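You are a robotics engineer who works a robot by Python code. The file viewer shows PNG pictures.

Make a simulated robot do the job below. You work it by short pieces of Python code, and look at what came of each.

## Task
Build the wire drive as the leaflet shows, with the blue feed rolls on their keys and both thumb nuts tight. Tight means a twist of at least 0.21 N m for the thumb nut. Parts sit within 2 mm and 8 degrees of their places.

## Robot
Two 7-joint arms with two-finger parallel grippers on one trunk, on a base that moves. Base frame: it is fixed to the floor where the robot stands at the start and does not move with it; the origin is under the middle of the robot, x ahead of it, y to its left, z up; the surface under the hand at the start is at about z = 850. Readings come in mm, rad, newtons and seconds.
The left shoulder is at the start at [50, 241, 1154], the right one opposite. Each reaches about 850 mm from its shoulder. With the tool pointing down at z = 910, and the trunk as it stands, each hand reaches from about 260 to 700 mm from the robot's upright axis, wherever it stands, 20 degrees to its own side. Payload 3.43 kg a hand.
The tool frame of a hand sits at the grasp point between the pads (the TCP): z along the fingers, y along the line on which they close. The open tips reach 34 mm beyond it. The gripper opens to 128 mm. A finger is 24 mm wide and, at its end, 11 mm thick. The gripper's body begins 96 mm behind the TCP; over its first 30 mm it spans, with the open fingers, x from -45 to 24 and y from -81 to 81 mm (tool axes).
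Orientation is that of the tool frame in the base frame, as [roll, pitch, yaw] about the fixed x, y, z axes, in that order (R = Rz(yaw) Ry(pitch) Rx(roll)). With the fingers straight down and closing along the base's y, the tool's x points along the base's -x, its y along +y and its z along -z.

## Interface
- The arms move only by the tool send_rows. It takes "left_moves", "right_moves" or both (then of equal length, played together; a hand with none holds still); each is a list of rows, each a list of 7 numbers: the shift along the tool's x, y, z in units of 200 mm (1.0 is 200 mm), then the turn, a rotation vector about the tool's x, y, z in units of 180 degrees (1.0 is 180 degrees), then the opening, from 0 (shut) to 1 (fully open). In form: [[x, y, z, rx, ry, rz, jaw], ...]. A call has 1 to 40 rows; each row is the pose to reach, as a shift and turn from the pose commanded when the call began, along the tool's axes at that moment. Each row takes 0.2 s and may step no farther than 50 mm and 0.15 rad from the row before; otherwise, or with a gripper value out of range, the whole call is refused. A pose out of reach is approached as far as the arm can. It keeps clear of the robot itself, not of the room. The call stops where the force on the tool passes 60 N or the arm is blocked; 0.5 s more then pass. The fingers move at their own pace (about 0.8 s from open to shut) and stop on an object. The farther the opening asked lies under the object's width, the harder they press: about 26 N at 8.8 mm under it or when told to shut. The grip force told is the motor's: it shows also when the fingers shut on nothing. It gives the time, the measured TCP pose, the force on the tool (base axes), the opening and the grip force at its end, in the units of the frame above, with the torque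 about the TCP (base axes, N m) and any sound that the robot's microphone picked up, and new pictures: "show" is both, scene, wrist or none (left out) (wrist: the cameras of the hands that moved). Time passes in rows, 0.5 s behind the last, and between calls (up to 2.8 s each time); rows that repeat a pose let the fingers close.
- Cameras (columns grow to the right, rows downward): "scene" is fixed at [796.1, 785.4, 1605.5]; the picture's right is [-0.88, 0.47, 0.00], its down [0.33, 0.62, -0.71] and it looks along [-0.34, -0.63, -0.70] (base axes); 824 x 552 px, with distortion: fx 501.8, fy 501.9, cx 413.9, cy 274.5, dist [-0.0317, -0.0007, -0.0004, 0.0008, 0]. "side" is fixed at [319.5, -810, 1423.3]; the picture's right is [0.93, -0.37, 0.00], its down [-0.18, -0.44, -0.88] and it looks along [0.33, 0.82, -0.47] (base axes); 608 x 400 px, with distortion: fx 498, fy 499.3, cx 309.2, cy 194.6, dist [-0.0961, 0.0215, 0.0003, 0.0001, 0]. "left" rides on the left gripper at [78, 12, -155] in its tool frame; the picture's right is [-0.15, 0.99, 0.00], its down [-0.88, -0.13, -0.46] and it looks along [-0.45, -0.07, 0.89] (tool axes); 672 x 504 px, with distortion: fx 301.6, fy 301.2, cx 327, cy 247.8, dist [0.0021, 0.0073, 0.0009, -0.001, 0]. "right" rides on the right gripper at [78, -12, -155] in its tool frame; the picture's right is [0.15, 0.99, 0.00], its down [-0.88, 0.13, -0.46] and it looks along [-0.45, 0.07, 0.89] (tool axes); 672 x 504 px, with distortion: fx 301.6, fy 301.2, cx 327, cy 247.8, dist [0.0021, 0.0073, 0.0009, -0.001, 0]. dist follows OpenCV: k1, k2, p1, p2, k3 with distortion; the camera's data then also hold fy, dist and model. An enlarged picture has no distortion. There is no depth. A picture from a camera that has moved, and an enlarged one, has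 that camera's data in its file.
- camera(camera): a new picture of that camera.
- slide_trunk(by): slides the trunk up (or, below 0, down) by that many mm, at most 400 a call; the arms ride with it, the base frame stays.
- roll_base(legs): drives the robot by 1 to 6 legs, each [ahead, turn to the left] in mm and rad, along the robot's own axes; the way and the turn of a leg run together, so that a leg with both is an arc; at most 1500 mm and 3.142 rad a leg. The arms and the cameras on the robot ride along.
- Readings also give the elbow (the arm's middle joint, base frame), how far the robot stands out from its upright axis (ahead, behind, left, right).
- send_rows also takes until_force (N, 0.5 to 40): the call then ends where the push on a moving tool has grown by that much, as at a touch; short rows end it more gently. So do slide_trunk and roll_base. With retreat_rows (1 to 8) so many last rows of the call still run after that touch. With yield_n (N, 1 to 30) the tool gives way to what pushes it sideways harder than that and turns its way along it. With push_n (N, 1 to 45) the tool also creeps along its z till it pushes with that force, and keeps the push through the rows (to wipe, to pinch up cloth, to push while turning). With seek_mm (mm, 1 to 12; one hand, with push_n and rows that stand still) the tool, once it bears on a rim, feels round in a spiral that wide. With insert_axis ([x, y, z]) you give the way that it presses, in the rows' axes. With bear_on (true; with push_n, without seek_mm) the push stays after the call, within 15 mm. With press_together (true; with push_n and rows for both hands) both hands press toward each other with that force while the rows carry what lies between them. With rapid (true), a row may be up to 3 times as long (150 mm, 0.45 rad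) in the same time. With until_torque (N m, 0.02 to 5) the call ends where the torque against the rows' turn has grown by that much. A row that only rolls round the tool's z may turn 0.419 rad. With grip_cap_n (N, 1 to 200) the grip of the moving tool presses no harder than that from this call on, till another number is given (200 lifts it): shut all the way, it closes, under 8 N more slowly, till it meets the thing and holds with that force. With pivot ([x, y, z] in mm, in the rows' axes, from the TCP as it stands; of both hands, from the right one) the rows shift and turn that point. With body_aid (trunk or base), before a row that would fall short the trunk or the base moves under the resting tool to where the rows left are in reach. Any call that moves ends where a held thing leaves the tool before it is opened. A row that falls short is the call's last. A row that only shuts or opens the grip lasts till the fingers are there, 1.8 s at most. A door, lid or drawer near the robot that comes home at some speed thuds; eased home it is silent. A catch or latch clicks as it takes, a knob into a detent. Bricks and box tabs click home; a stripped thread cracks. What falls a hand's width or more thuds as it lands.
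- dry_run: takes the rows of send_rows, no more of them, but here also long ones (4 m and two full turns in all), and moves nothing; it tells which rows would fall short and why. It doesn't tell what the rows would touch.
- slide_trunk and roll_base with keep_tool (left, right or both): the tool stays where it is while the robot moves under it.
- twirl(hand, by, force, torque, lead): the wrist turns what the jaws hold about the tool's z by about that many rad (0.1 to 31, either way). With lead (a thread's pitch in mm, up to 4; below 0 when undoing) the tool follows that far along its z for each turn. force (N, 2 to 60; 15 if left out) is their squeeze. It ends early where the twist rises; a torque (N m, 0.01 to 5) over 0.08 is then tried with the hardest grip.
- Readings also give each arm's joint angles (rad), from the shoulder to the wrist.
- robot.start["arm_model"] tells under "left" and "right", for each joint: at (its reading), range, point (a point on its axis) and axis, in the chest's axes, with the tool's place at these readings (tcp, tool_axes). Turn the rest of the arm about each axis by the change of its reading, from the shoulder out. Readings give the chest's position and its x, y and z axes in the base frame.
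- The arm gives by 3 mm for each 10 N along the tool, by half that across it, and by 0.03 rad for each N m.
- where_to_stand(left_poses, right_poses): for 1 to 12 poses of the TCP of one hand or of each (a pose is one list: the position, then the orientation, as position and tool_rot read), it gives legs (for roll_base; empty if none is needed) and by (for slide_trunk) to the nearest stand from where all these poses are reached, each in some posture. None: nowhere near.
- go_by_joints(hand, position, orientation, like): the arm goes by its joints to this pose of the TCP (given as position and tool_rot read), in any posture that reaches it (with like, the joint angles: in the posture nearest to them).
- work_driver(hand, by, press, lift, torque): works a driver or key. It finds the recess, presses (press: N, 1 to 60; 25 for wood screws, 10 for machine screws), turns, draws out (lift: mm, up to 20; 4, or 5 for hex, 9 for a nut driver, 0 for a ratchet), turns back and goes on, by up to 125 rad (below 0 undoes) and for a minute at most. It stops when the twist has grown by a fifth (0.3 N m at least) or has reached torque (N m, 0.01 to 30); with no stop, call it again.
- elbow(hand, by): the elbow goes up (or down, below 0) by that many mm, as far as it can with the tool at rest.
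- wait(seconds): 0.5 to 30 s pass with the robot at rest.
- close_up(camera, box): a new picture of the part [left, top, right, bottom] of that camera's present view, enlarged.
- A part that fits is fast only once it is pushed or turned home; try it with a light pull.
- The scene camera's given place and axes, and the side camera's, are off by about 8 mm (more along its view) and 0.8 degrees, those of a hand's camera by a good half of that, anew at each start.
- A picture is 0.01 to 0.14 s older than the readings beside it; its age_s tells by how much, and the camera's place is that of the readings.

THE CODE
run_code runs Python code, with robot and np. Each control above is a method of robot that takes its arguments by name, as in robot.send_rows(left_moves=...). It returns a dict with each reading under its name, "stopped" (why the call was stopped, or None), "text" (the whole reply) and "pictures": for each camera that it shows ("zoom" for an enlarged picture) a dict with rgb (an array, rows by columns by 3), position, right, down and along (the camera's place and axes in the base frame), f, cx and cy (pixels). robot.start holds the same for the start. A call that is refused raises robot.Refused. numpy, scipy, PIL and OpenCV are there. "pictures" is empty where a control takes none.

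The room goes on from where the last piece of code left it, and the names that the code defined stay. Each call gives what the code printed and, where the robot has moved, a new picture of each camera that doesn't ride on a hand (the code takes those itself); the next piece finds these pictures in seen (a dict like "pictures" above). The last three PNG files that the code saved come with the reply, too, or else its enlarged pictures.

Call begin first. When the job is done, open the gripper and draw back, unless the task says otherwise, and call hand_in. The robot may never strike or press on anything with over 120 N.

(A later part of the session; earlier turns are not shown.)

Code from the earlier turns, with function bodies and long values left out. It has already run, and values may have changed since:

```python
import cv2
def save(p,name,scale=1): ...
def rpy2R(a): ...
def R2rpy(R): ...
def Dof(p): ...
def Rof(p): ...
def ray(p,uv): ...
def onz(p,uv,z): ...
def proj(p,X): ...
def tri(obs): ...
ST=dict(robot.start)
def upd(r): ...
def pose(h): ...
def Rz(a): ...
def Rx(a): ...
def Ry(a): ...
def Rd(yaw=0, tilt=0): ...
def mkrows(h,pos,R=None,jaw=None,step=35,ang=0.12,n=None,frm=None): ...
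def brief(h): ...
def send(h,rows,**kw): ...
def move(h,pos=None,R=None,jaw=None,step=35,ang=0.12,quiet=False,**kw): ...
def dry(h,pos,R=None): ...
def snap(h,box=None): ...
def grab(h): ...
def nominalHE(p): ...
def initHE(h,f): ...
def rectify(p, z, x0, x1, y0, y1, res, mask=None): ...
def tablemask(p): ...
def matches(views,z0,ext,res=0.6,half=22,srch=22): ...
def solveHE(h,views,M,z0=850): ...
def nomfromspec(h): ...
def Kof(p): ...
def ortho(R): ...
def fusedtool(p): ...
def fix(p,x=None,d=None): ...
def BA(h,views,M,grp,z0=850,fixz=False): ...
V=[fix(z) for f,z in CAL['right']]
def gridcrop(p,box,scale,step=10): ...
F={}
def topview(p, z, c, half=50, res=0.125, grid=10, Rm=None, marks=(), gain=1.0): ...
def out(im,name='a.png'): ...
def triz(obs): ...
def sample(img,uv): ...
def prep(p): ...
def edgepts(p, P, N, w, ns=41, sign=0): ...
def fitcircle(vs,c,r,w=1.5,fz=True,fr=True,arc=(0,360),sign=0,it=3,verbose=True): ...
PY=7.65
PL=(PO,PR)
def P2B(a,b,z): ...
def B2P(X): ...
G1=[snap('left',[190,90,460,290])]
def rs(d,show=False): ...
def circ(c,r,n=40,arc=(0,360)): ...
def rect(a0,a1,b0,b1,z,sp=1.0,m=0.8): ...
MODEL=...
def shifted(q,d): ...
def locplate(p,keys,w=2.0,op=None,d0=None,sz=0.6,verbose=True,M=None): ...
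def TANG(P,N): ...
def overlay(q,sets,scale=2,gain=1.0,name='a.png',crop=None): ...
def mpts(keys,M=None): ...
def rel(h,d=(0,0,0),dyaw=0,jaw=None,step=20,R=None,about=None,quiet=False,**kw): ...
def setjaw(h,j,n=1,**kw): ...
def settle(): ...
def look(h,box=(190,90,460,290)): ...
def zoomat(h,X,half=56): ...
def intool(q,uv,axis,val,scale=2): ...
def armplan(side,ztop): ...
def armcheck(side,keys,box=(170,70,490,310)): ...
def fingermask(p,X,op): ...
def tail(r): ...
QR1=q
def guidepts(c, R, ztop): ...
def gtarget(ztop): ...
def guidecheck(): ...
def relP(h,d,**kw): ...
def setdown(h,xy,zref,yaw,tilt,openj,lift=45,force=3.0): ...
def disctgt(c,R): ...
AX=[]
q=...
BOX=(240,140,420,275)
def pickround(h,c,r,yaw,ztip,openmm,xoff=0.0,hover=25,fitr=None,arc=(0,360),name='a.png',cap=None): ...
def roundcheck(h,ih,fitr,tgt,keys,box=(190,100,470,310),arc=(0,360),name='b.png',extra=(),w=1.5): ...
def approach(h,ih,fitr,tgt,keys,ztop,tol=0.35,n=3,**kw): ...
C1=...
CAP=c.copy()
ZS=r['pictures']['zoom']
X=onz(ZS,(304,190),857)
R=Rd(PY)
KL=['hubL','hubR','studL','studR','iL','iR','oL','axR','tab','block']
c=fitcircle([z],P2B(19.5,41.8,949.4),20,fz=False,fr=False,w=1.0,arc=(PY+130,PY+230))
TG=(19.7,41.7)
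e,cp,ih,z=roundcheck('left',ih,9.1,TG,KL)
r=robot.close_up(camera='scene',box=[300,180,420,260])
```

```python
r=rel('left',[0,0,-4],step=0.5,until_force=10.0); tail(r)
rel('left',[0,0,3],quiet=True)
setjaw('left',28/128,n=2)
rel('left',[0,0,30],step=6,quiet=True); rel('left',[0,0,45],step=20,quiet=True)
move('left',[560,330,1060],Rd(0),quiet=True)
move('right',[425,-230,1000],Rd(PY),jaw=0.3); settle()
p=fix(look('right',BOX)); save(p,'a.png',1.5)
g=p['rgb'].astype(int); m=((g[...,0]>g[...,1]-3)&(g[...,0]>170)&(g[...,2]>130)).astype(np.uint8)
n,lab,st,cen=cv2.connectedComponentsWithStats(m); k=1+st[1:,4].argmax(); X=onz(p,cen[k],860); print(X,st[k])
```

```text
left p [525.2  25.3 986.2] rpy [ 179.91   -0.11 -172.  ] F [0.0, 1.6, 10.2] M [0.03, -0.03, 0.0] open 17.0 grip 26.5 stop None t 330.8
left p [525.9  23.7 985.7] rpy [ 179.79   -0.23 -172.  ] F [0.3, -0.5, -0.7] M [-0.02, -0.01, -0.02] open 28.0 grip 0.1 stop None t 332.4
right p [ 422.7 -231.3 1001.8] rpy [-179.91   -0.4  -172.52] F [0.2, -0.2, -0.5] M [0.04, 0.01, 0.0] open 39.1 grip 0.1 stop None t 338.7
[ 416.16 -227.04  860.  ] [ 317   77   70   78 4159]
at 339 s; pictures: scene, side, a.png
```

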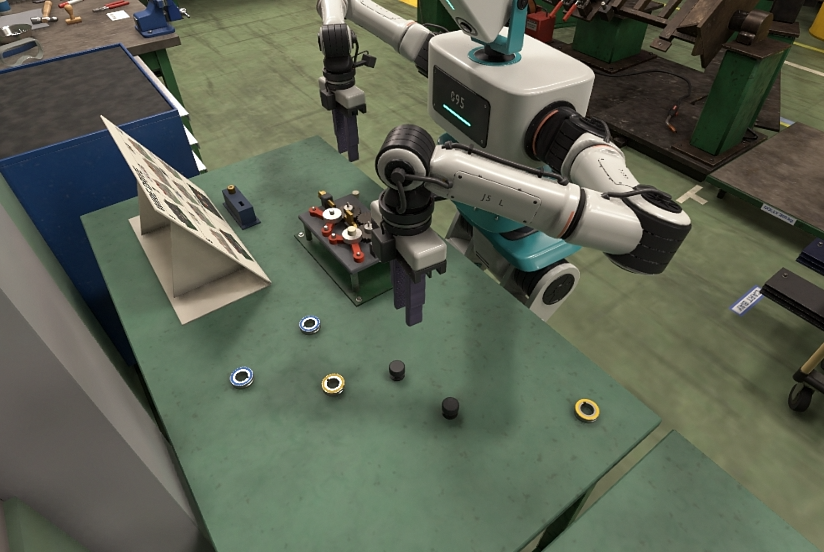

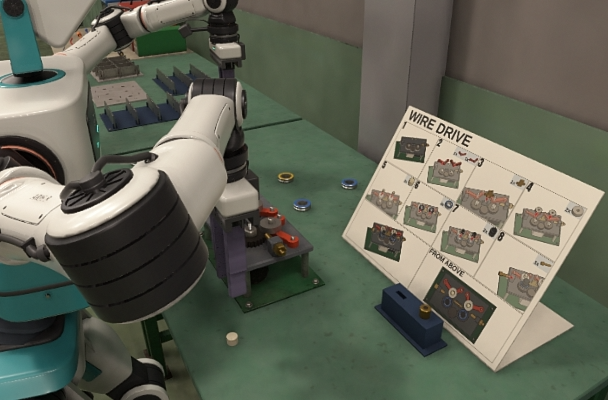

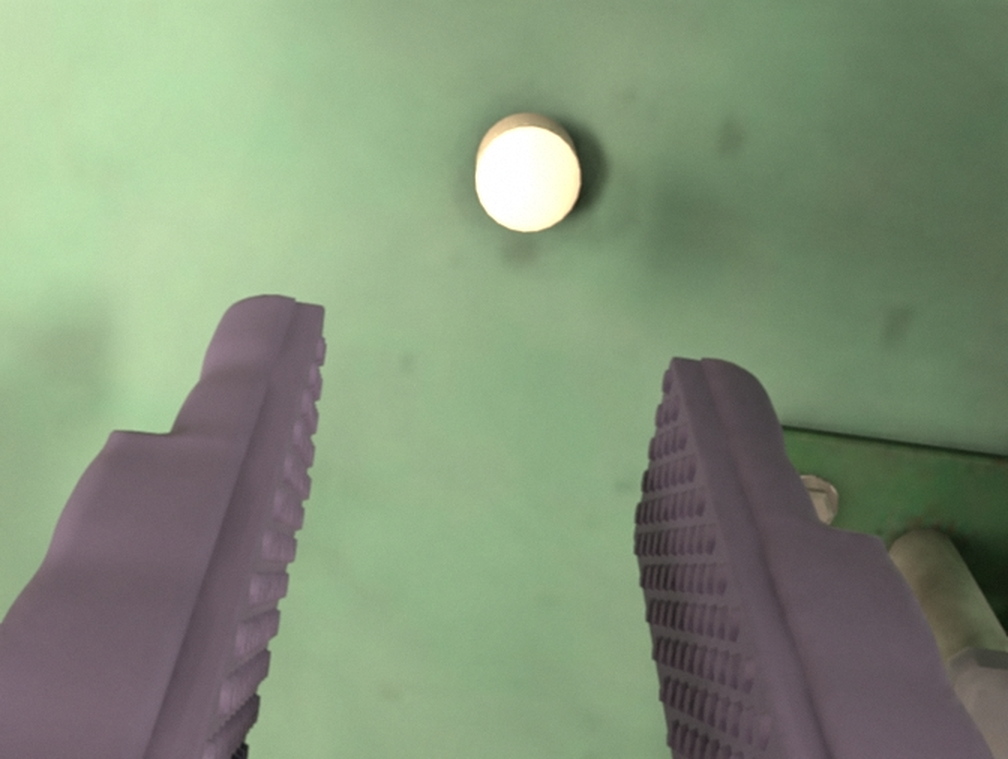

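```python
c=fitcircle([p],onz(p,(352,119),861.7),9.1,fz=False,fr=False)
ih=pickround('right',c,9.1,PY,853.5,34,xoff=-0.6,fitr=9.1)
rel('right',[0,0,30],step=6,quiet=True); rel('right',[0,0,130],step=25,quiet=True)
R=Rd(PY); TG=(19.7,-41.8)
move('right',P2B(*TG,1015)-R@ih,R,step=25,quiet=True)
move('right',P2B(*TG,992)-R@ih,R,step=8); settle()
KR=['hubL','hubR','studL','studR','iL','iR','oR','tab']
e,cp,ih,z=roundcheck('right',ih,9.1,TG,KR)
c=fitcircle([z],P2B(*TG,949.4),20,fz=False,fr=False,w=1.0,arc=(PY+130,PY+230)); print(B2P(c))
overlay(z,[(circ(c[:3],20)[0],(0,255,255)),(circ(P2B(*TG,958.3),3.6)[0],(0,255,0))],gain=1.0,scale=1.5,name='c.png');
```

```text
circle [ 416.3  -226.68  861.7     9.1 ] medres 0.04 72
circle [ 416.89 -227.01  861.7     9.1 ] medres 0.06 72
right p [ 415.5 -225.4  886.9] rpy [ 179.85    0.06 -172.57] F [-0.4, -0.8, -0.3] M [0.03, -0.02, 0.02] open 33.9 grip 0.0 stop None t 343.8
right p [ 415.9 -225.6  887.2] rpy [-179.79   -0.11 -172.52] F [0.1, 0.6, 0.3] M [0.02, 0.0, 0.01] open 17.1 grip 26.5 stop None t 345.3
circle [ 417.95 -225.87  861.7     9.1 ] medres 0.06 72
in hand [-1.38 -0.89 25.04] tcp [ 416.51 -225.07  886.74]
right p [ 534.9  -59.7 1019.2] rpy [-180.02    0.06 -172.52] F [0.9, 0.7, 0.2] M [0.03, -0.03, -0.05] open 17.1 grip 25.9 stop None t 352.1
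loc d [-0.52  1.36 -0.55] med 0.10 {'hubL': (60, 0.09), 'hubR': (59, 0.14), 'studL': (16, 0.08), 'studR': (16, 0.1), 'iL': (18, 0.22), 'oR': (16, 0.08), 'tab': (76, 0.07)}
in hand [-1.28 -0.77 25.04] top at [ 18.69 -41.27 993.37] err [ 1.01 -0.53] tilt [0.02 0.04]
circle [536.24 -59.06 949.4   20.  ] medres 0.03 72
[ 19.59 -41.89 949.4 ]
at 353 s; pictures: scene, side, a.png, b.png, c.png
```

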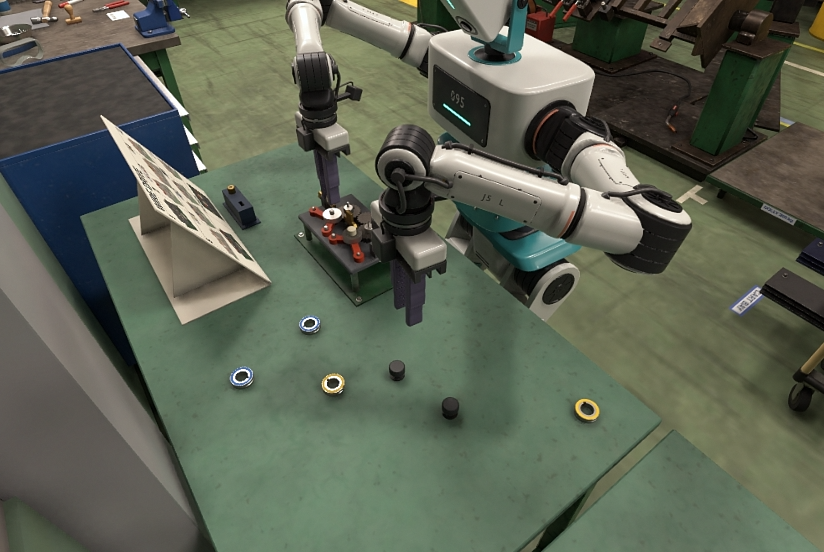

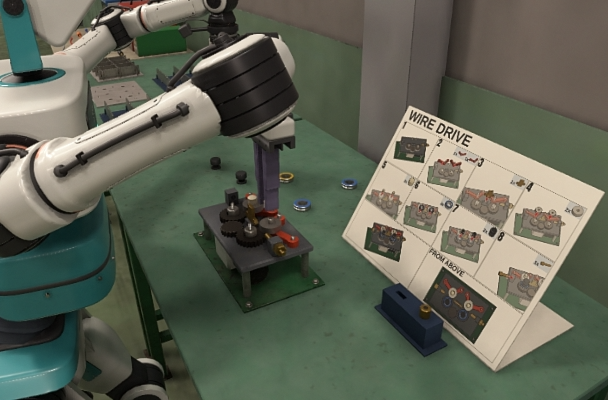

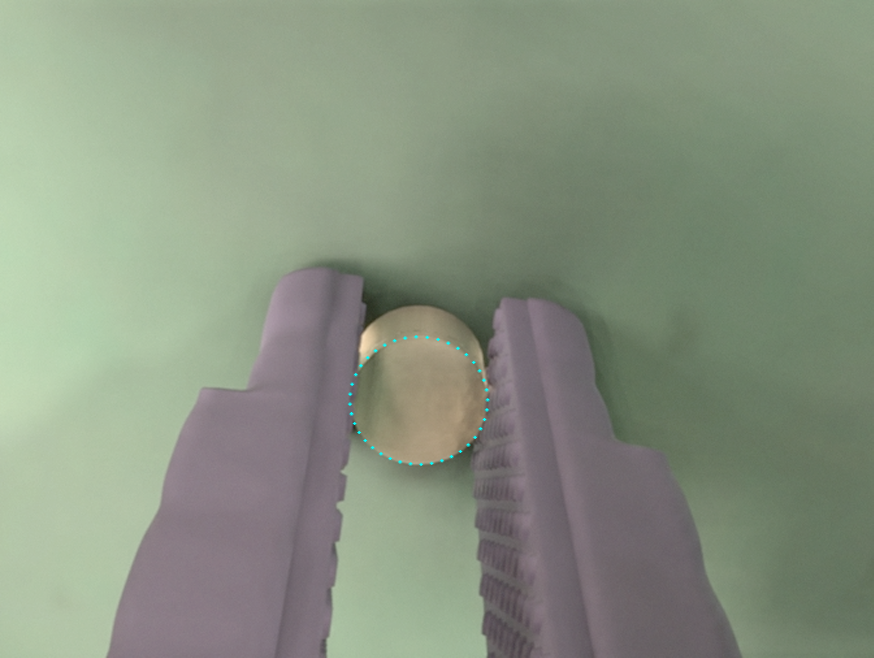

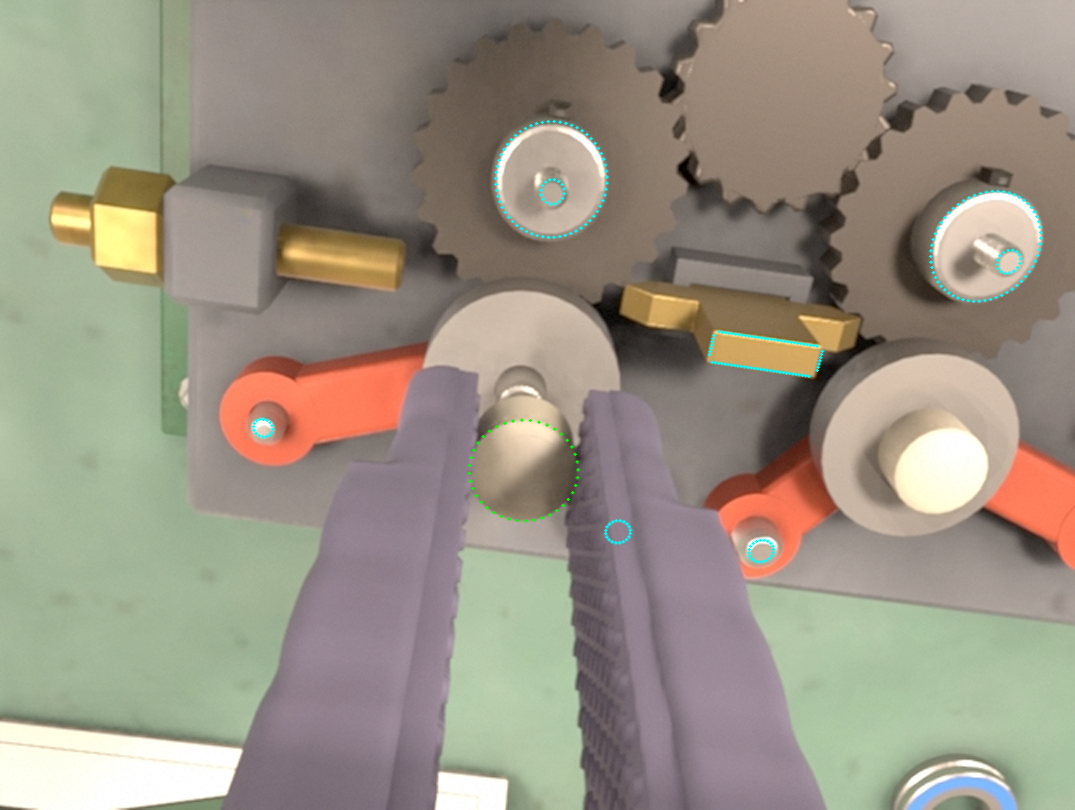

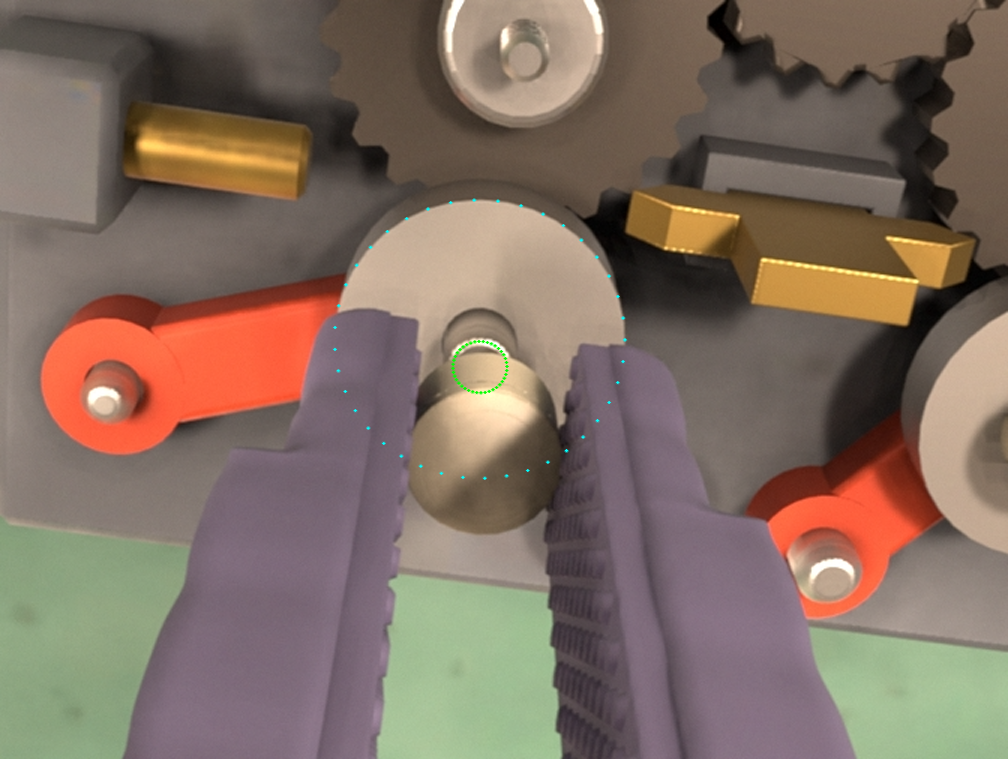

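```python
TG=(19.6,-41.9)
e,cp,ih,z=approach('right',ih,9.1,TG,KR,972.5,n=2,tol=0.55)
r=rel('right',[0,0,-15],step=0.6,until_force=4.0); tail(r); settle()
e,cp,ih,z=roundcheck('right',ih,9.1,TG,KR)
if cp[2]<963:
    r=rel('right',[0,0,-4],step=0.5,until_force=10.0); tail(r)
```

```text
loc d [-0.5   1.37 -0.61] med 0.11 {'hubL': (60, 0.1), 'hubR': (58, 0.17), 'studL': (16, 0.1), 'studR': (16, 0.16), 'iL': (16, 0.21), 'oR': (16, 0.07), 'tab': (76, 0.07)}
in hand [-1.28 -0.72 25.04] top at [ 18.7  -41.23 993.31] err [ 0.9  -0.67] tilt [0.02 0.04]
loc d [-0.76  0.75 -0.11] med 0.13 {'hubL': (43, 0.12), 'hubR': (60, 0.16), 'studL': (13, 0.16), 'studR': (16, 0.2), 'iL': (19, 0.21), 'oR': (16, 0.13), 'tab': (76, 0.07)}
in hand [-1.29 -0.74 25.04] top at [ 19.21 -41.85 972.91] err [ 0.39 -0.05] tilt [0.01 0.05]
TEXT: time: 360.3 | stopped: stopped in row 25 (right hand): the force on the tool changed by as much as was asked; the commanded pose now lies on the row's line, as far along as the tool got
right p [535.4 -58.7 986.1] rpy [ 179.79    0.4  -172.46] F [1.1, -0.4, 1.0] M [0.06, -0.03, -0.03] open 17.1 grip 26.3 stop stopped in row 25 (right hand): the force on the tool changed by as much as was asked; the commanded pose now lies on the row's line, as far along as the tool got t 360.3
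>> heard: snap | stopped in row 25 (right hand): the force on the tool changed by as much as was asked; the commanded pose now lies on the row's line, as far along as the tool got
loc d [-0.29  0.43  0.03] med 0.12 {'hubL': (33, 0.13), 'hubR': (60, 0.12), 'studR': (16, 0.14), 'iL': (17, 0.24), 'oR': (16, 0.08), 'tab': (76, 0.09)}
in hand [-1.33 -0.7  25.05] top at [ 20.07 -41.25 960.86] err [-0.47 -0.65] tilt [0.56 0.21]
right p [535.1 -58.8 986.1] rpy [ 179.79    0.86 -172.57] F [3.1, -0.4, 8.2] M [0.03, -0.06, -0.01] open 17.1 grip 25.6 stop None t 362.7
at 363 s; pictures: scene, side, b.png
```

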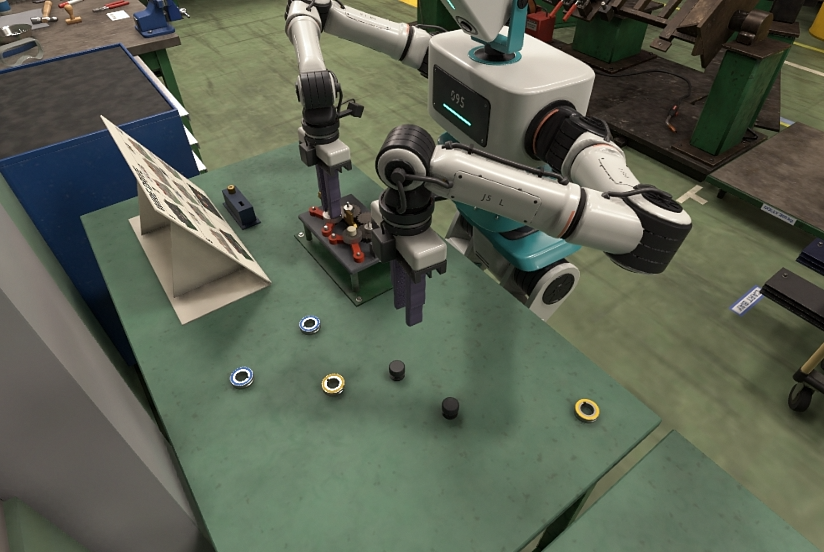

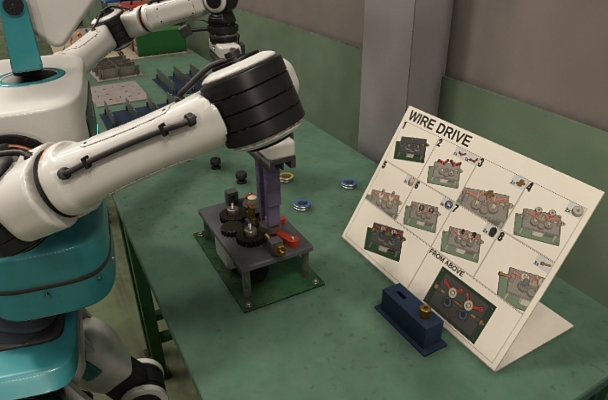

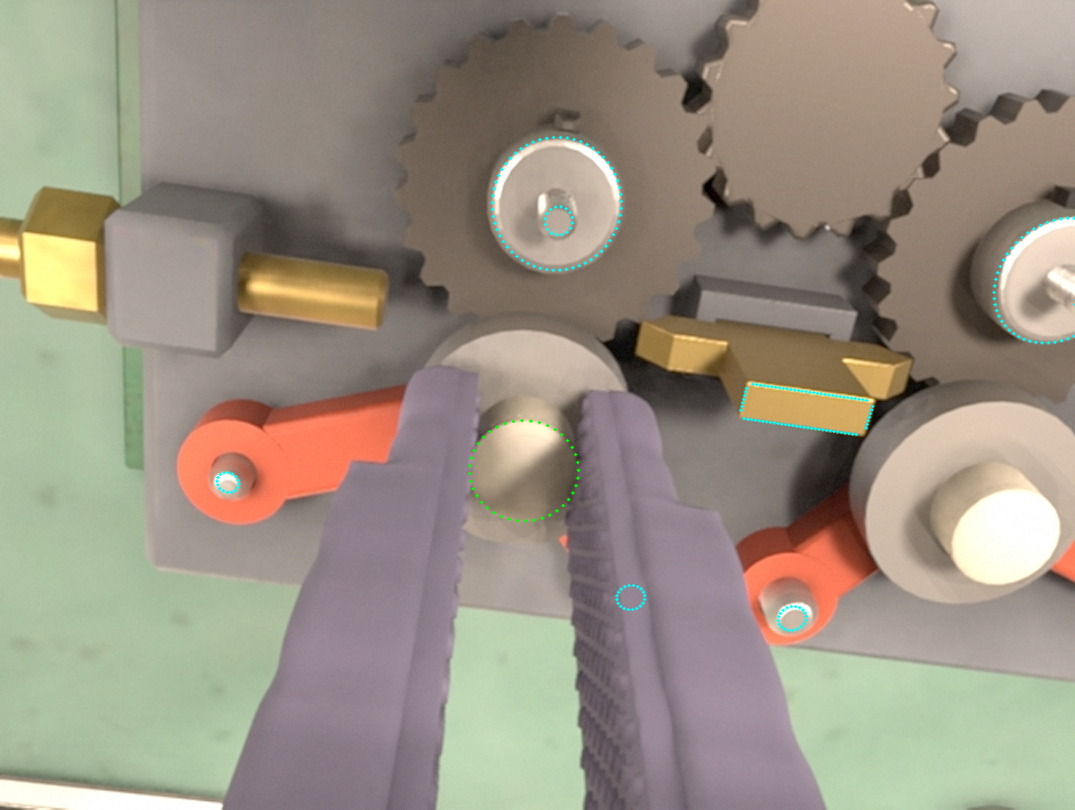

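```python
rel('right',[0,0,3],quiet=True)
setjaw('right',28/128,n=2)
rel('right',[0,0,30],step=6,quiet=True); rel('right',[0,0,45],step=20,quiet=True)
move('right',[480,-290,1100],Rd(-20),jaw=0.5,quiet=True)
R=Rd(-4,20); BL2=np.array([819.26,192.71,862.])
tgt=disctgt(BL2,R)
move('left',tgt+[-20,0,70],R,jaw=0.46,quiet=True,step=30)
move('left',tgt+[0,0,25],R,step=10); settle()
p=fix(look('left',(230,135,430,285)))
c=fitcircle([p],BL2[:3],11.16,fz=False,fr=False,w=2.0)
overlay(p,[(circ(c[:3],11.16)[0],(0,255,255)),(circ(np.r_[c[:2],850],19.7)[0],(0,255,0))],gain=1.6,scale=1.5)
assert np.linalg.norm(c[:2]-BL2[:2])<3
rel('left',disctgt(c,R)-p['ft'],step=4,until_force=4)
setjaw('left',0.0,n=2); zref=pose('left')[0][2]
rel('left',[0,0,20],step=4,quiet=True); rel('left',[-30,0,30],step=10)
p=fix(look('left',(230,135,430,285))); save(p,'b.png')
assert ST['left_opening']>35
setdown('left',(560,220),zref,-4,20,0.44)
p=fix(look('left',(230,135,430,285))); save(p,'c.png')
```

```text
right p [534.5 -59.1 984.8] rpy [-179.74    0.4  -172.63] F [0.2, 0.0, 0.2] M [0.02, -0.04, 0.02] open 28.0 grip 0.0 stop None t 364.1
left p [811.3 194.2 912.3] rpy [179.91  20.4  175.9 ] F [0.4, -0.3, 0.0] M [-0.01, -0.01, 0.02] open 59.1 grip 0.1 stop None t 372.5
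circle [819.88 193.68 862.    11.16] medres 0.03 72
left p [810.8 193.5 887.3] rpy [179.79  20.34 176.01] F [0.4, 0.2, 0.1] M [0.01, 0.02, -0.01] open 59.1 grip 0.1 stop None t 374.8
left p [810.8 193.3 887.3] rpy [179.79  20.4  176.01] F [0.4, -0.2, 0.2] M [-0.02, -0.01, 0.03] open 38.6 grip 25.9 stop None t 376.0
left p [782.1 194.3 936.9] rpy [179.79  20.4  176.01] F [-0.3, 0.2, -0.9] M [0.05, 0.02, -0.01] open 38.6 grip 26.0 stop None t 378.7
TEXT: time: 385.3 | stopped: stopped in row 11 (left hand): the force on the tool changed by as much as was asked; the commanded pose now lies on the row's line, as far along as the tool got
left p [560.6 220.7 888.1] rpy [-179.97   19.88  176.01] F [0.0, 0.3, 0.0] M [-0.04, -0.01, 0.02] open 38.6 grip 26.4 stop stopped in row 11 (left hand): the force on the tool changed by as much as was asked; the commanded pose now lies on the row's line, as far along as the tool got t 385.3
left p [560.6 220.8 888.1] rpy [-179.97   19.88  176.01] F [-0.7, 0.0, 0.2] M [-0.02, 0.02, 0.02] open 56.8 grip 0.1 stop None t 386.1
at 387 s; pictures: scene, side, a.png, b.png, c.png
```

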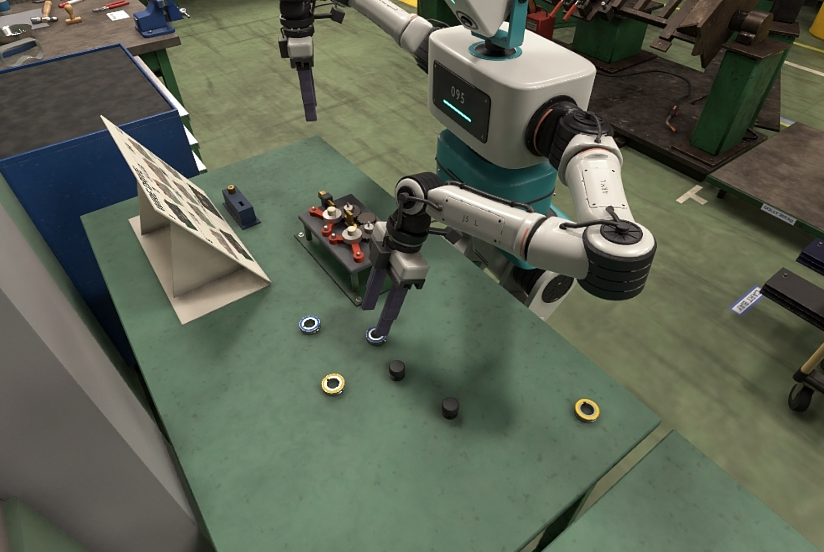

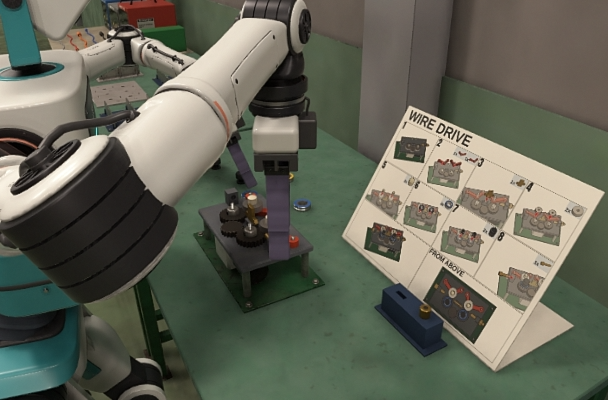

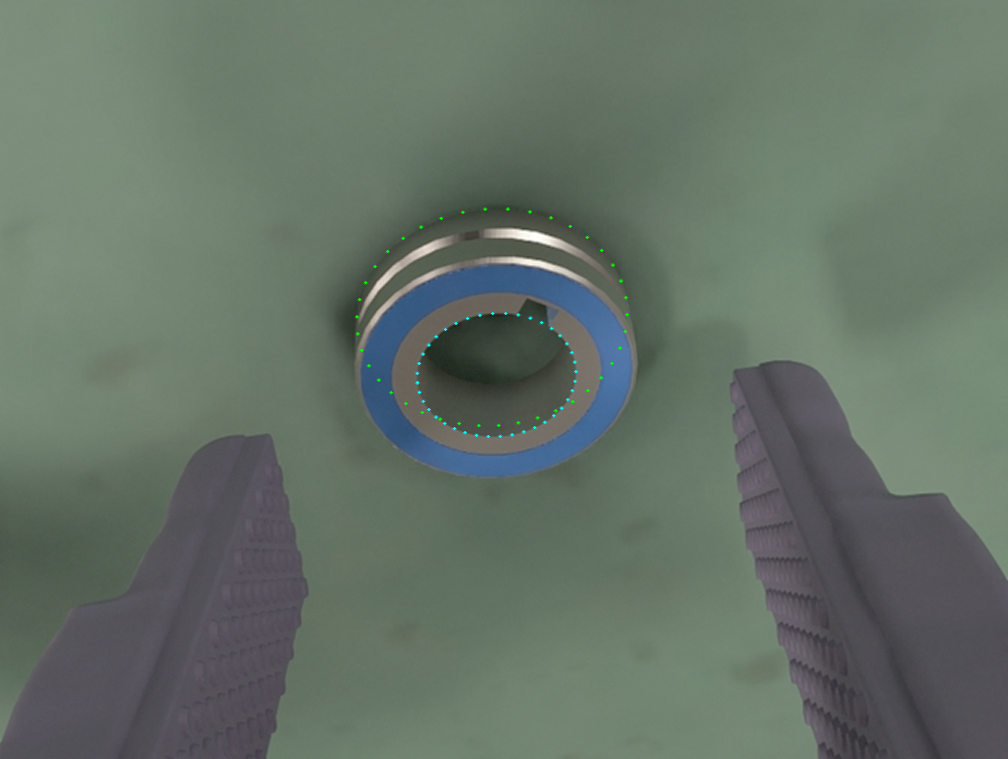

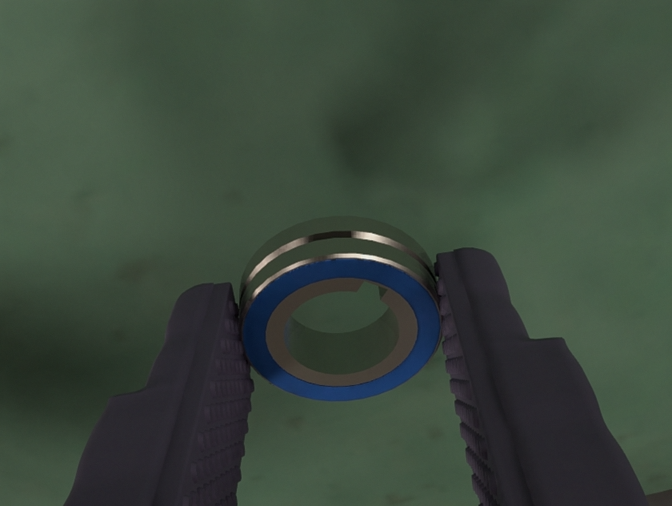

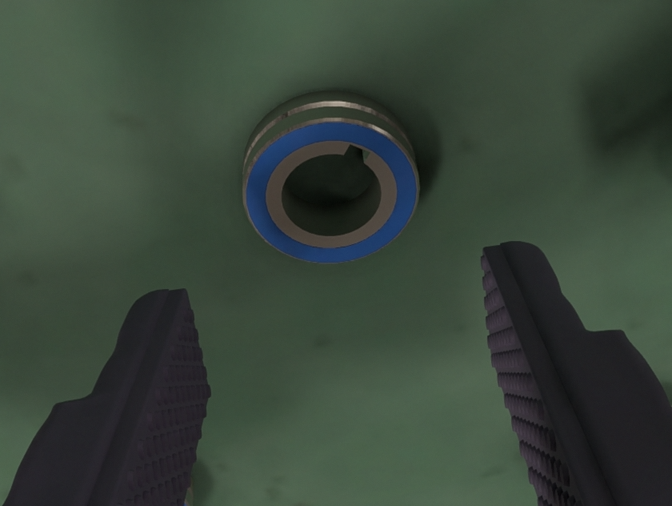

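```python
B2=fitcircle([p],onz(p,(331,194),862),11.16,fz=False,fr=False,w=2.0)
move('left',[568,220,935],Rd(-30),jaw=0.46); settle()
p2=fix(zoomat('left',B2[:3])); B2=fitcircle([p2],B2[:3],11.16,fz=False,fr=True,w=2.0)
print(fitcircle([p,p2],B2[:3],11.16))
im1=topview(p2,862,B2,22,0.08,5,gain=1.6,marks=[(B2[0],B2[1],11.16),(B2[0],B2[1],20)])
ims=[topview(AX[0],943,(-28,42*s),22,0.08,5,Rm=PL,gain=1.8) for s in (1,-1)]
out(im1,'a.png'); out(np.hstack(ims),'b.png')
out(np.hstack([topview(AX[1],943,(-28,42),22,0.08,5,Rm=PL,gain=1.8),topview(q if False else QR1,943,(-28,-42),22,0.08,5,Rm=PL,gain=1.2)]),'c.png')
```

```text
circle [568.46 219.99 862.    11.16] medres 0.04 72
left p [566.7 220.2 933.9] rpy [-179.91   -0.34  149.71] F [-0.2, 0.6, -1.0] M [-0.02, -0.01, -0.01] open 59.1 grip 0.0 stop None t 388.9
circle [568.29 220.81 862.    11.18] medres 0.02 71
circle [568.34 220.75 861.86  11.19] medres 0.07 142
[568.34 220.75 861.86  11.19]
at 389 s; pictures: scene, side, a.png, b.png, c.png
```

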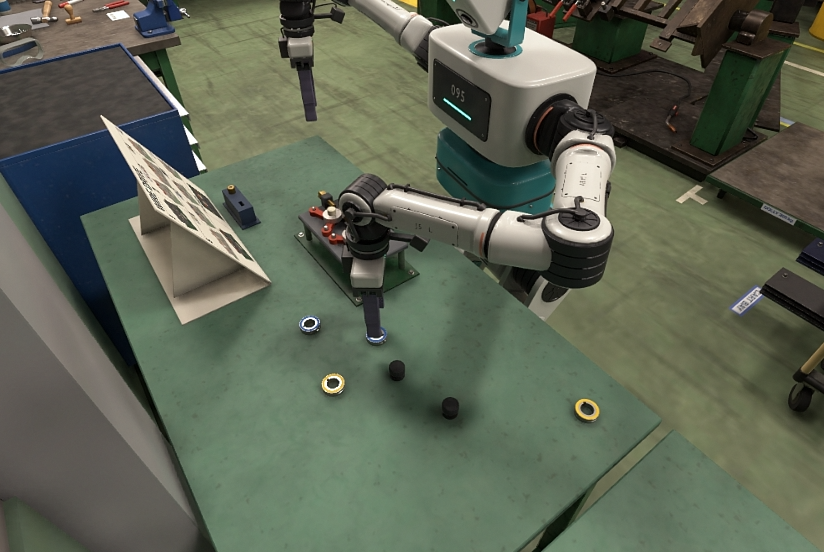

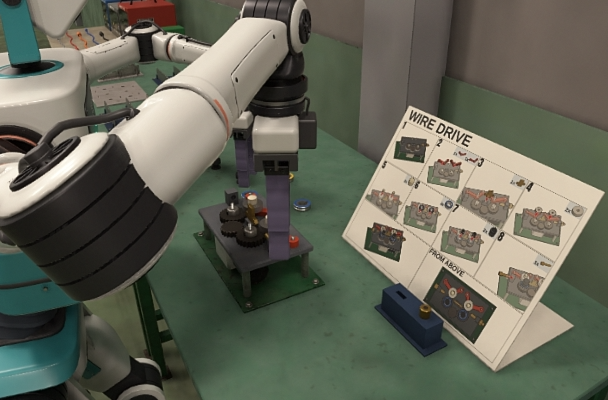

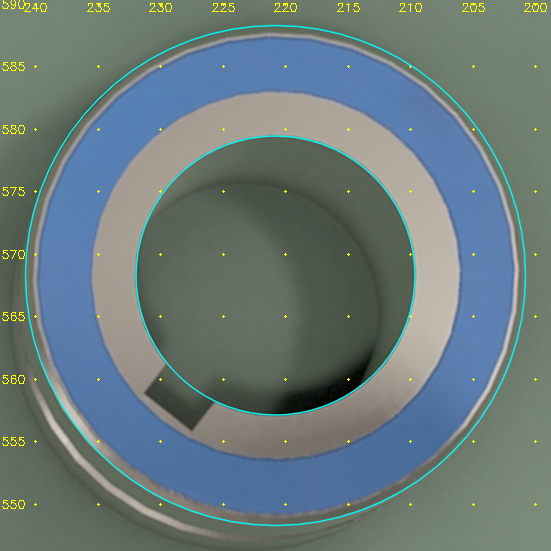

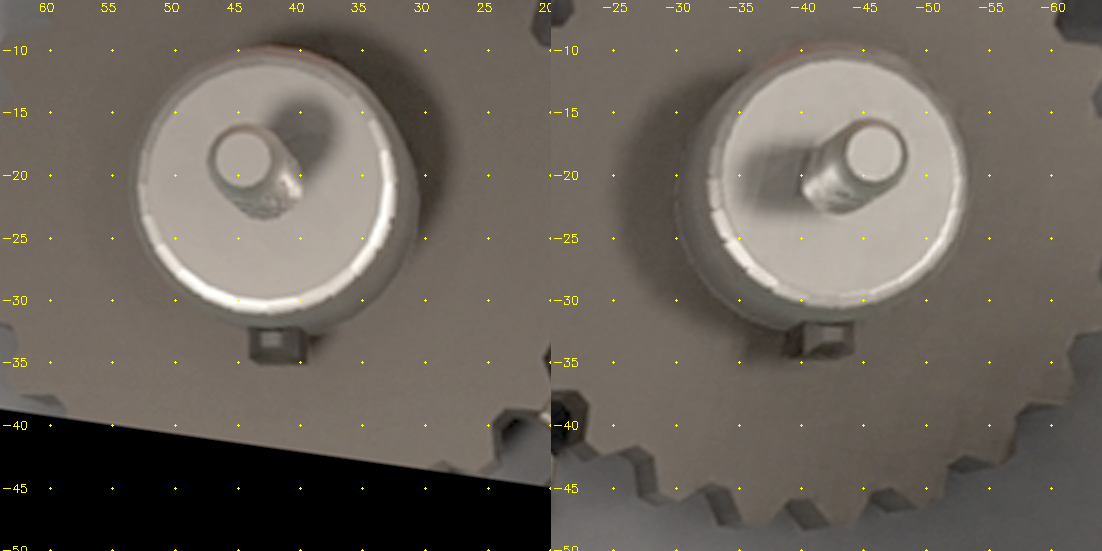

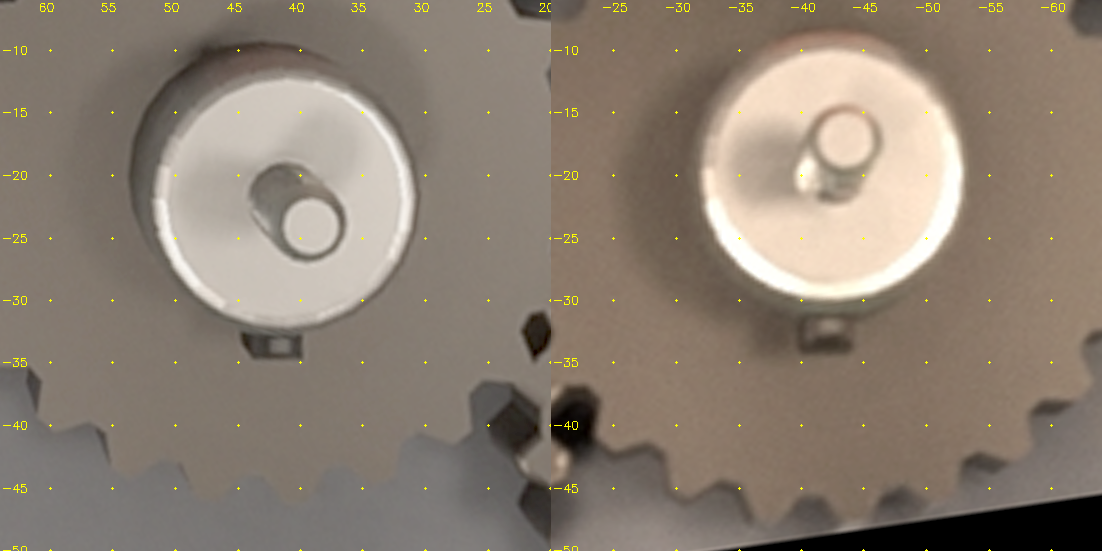

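```python
def keyang(p,c,guess=None,span=25):
    th=np.arange(0,360,0.25) if guess is None else np.arange(guess-span,guess+span,0.25)
    rr=np.array([11.9,12.3,12.7,13.1])
    X=c[:3]+np.stack([np.outer(rr,np.cos(np.radians(th))),np.outer(rr,np.sin(np.radians(th))),np.zeros((4,len(th)))],-1)
    a=sample(prep(p),proj(p,X.reshape(-1,3)).reshape(4,len(th),2)).mean(0)
    g=np.linalg.norm(np.gradient(a,axis=0),axis=1); best=(0,)
    for w in range(80,100):
        s=np.minimum(g,np.roll(g,-w))*2+g+np.roll(g,-w)
        if guess is not None: s[len(th)-w:]=0
        k=s.argmax()
        if s[k]>best[0]: best=(s[k],th[k]+w*0.125,w*0.25)
    return best[1],best[2]
ka,w=keyang(p2,B2); print(ka,w)
ih=pickround('left',B2,20,ka-180,853.5,56,xoff=-2,fitr=11.18)
rel('left',[0,0,20],step=5,quiet=True); settle()
p=fix(look('left',BOX)); c=fitcircle([p],p['ft']+p['fR']@ih,11.18,fz=False,fr=False); k2,w=keyang(p,c,ka)
tx=np.degrees(np.arctan2(p['fR'][1,0],p['fR'][0,0])); KOFF=(k2-tx+180)%360-180; print('keyway rel tool x',KOFF,w)
move('left',[560,200,1040],step=25,quiet=True)
R=Rd(PY-KOFF); TG=(-21,-42)
move('left',P2B(*TG,1015)-R@ih,R,step=25,quiet=True)
move('left',P2B(*TG,990)-R@ih,R,step=8); settle()
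MODEL['prL']=circ((19.7,41.7,949.4),20,60); MODEL['prR']=circ((19.6,-41.9,949.4),20,60)
MODEL['outb']=rect(-9.3,9.3,-110.5,-93.5,954)
KR=['hubL','studL','iL','iR','oR','tab']
e,cp,ih,z=roundcheck('left',ih,11.18,TG,KR,box=(200,110,490,330),w=1.0)
print('key',keyang(z,P2B(*cp),180+PY)[0]-180-PY)
```

```text
141.75 22.5
circle [568.74 220.75 862.    11.18] medres 0.03 71
left p [566.3 222.8 885.4] rpy [179.68   0.06 141.81] F [0.7, -0.4, 0.5] M [0.01, 0.01, -0.02] open 55.8 grip 0.1 stop None t 393.9
left p [567.1 221.6 886.4] rpy [-179.91    0.06  141.86] F [0.3, 0.5, -0.8] M [0.01, 0.0, 0.0] open 38.5 grip 26.0 stop None t 395.5
circle [568.08 220.63 862.    11.18] medres 0.03 72
in hand [-1.6   0.29 24.06] tcp [566.63 221.44 886.06]
circle [568.91 221.6  882.51  11.18] medres 0.02 72
keyway rel tool x -0.5931844361220726 22.0
left p [ 493.6  -67.  1013.4] rpy [ 179.74    0.29 -171.89] F [0.0, 0.0, 0.1] M [-0.01, -0.01, 0.01] open 38.5 grip 25.8 stop None t 403.2
loc d [-0.17 -0.17 -0.05] med 0.05 {'hubL': (59, 0.05), 'studL': (16, 0.07), 'tab': (10, 0.05)}
in hand [-1.64  0.28 24.06] top at [-22.04 -43.09 989.14] err [1.04 1.09] tilt [0.19 0.27]
key -0.37499999999999467
at 404 s; pictures: scene, side, a.png, b.png
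```

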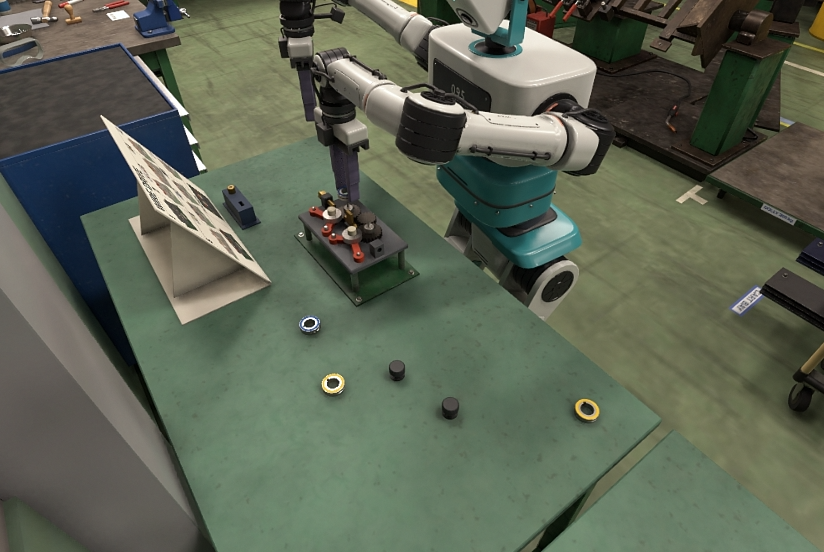

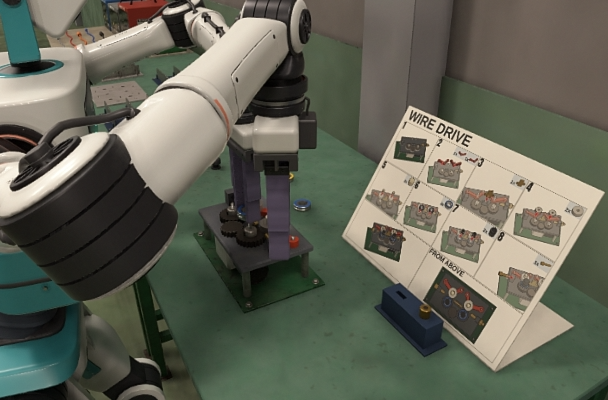

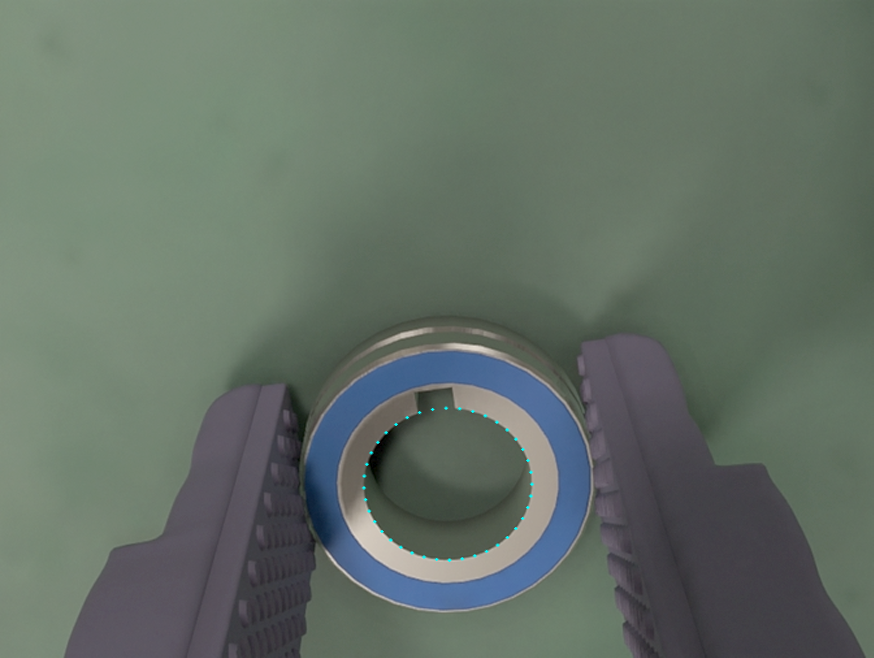

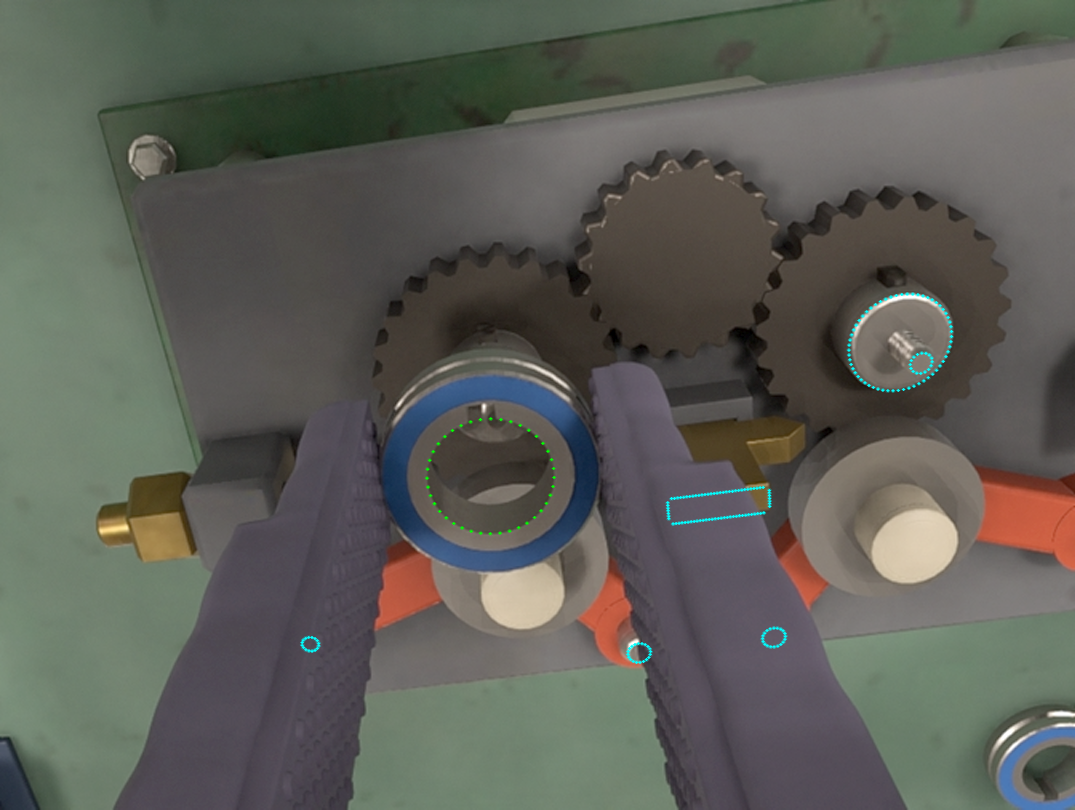

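```python
relP('left',[e[0]-0.2,e[1],963.7-cp[2]],step=4); settle()
KR=['hubL','studL','tab','prL']
e,cp,ih,z=roundcheck('left',ih,11.18,TG,KR,box=(200,110,500,335),w=1.0)
def studrel(z,cp,s,name='a.png'):
    c=fitcircle([z],P2B(-21,42*s,959.7),2.1,fz=False,fr=False,w=1.2,verbose=False); print('stud seen at',B2P(c),'roll-stud',(cp-B2P(c))[:2],'key',keyang(z,P2B(*cp),180+PY)[0]-180-PY)
    overlay(z,[(circ(c[:3],2.1,16)[0],(0,255,255)),(circ(P2B(*cp),11.18)[0],(0,255,0))],gain=1.4,scale=1.6,name=name)
    return (B2P(c)-cp)[:2]
es=studrel(z,cp,-1)
```

```text
left p [495.5 -65.4 986.9] rpy [ 179.74    0.17 -171.89] F [-0.4, 0.3, -0.1] M [-0.03, 0.01, -0.02] open 38.5 grip 26.4 stop None t 405.5
loc d [-1.3  -0.52  0.41] med 0.10 {'hubL': (58, 0.1), 'studL': (16, 0.23), 'tab': (11, 0.03), 'prL': (60, 0.09)}
in hand [-1.65  0.28 24.06] top at [-21.2  -42.61 963.63] err [0.2  0.61] tilt [0.22 0.28]
stud seen at [-20.48 -41.51 959.7 ] roll-stud [-0.72 -1.1 ] key 5.329070518200751e-15
at 406 s; pictures: scene, side, b.png, a.png
```

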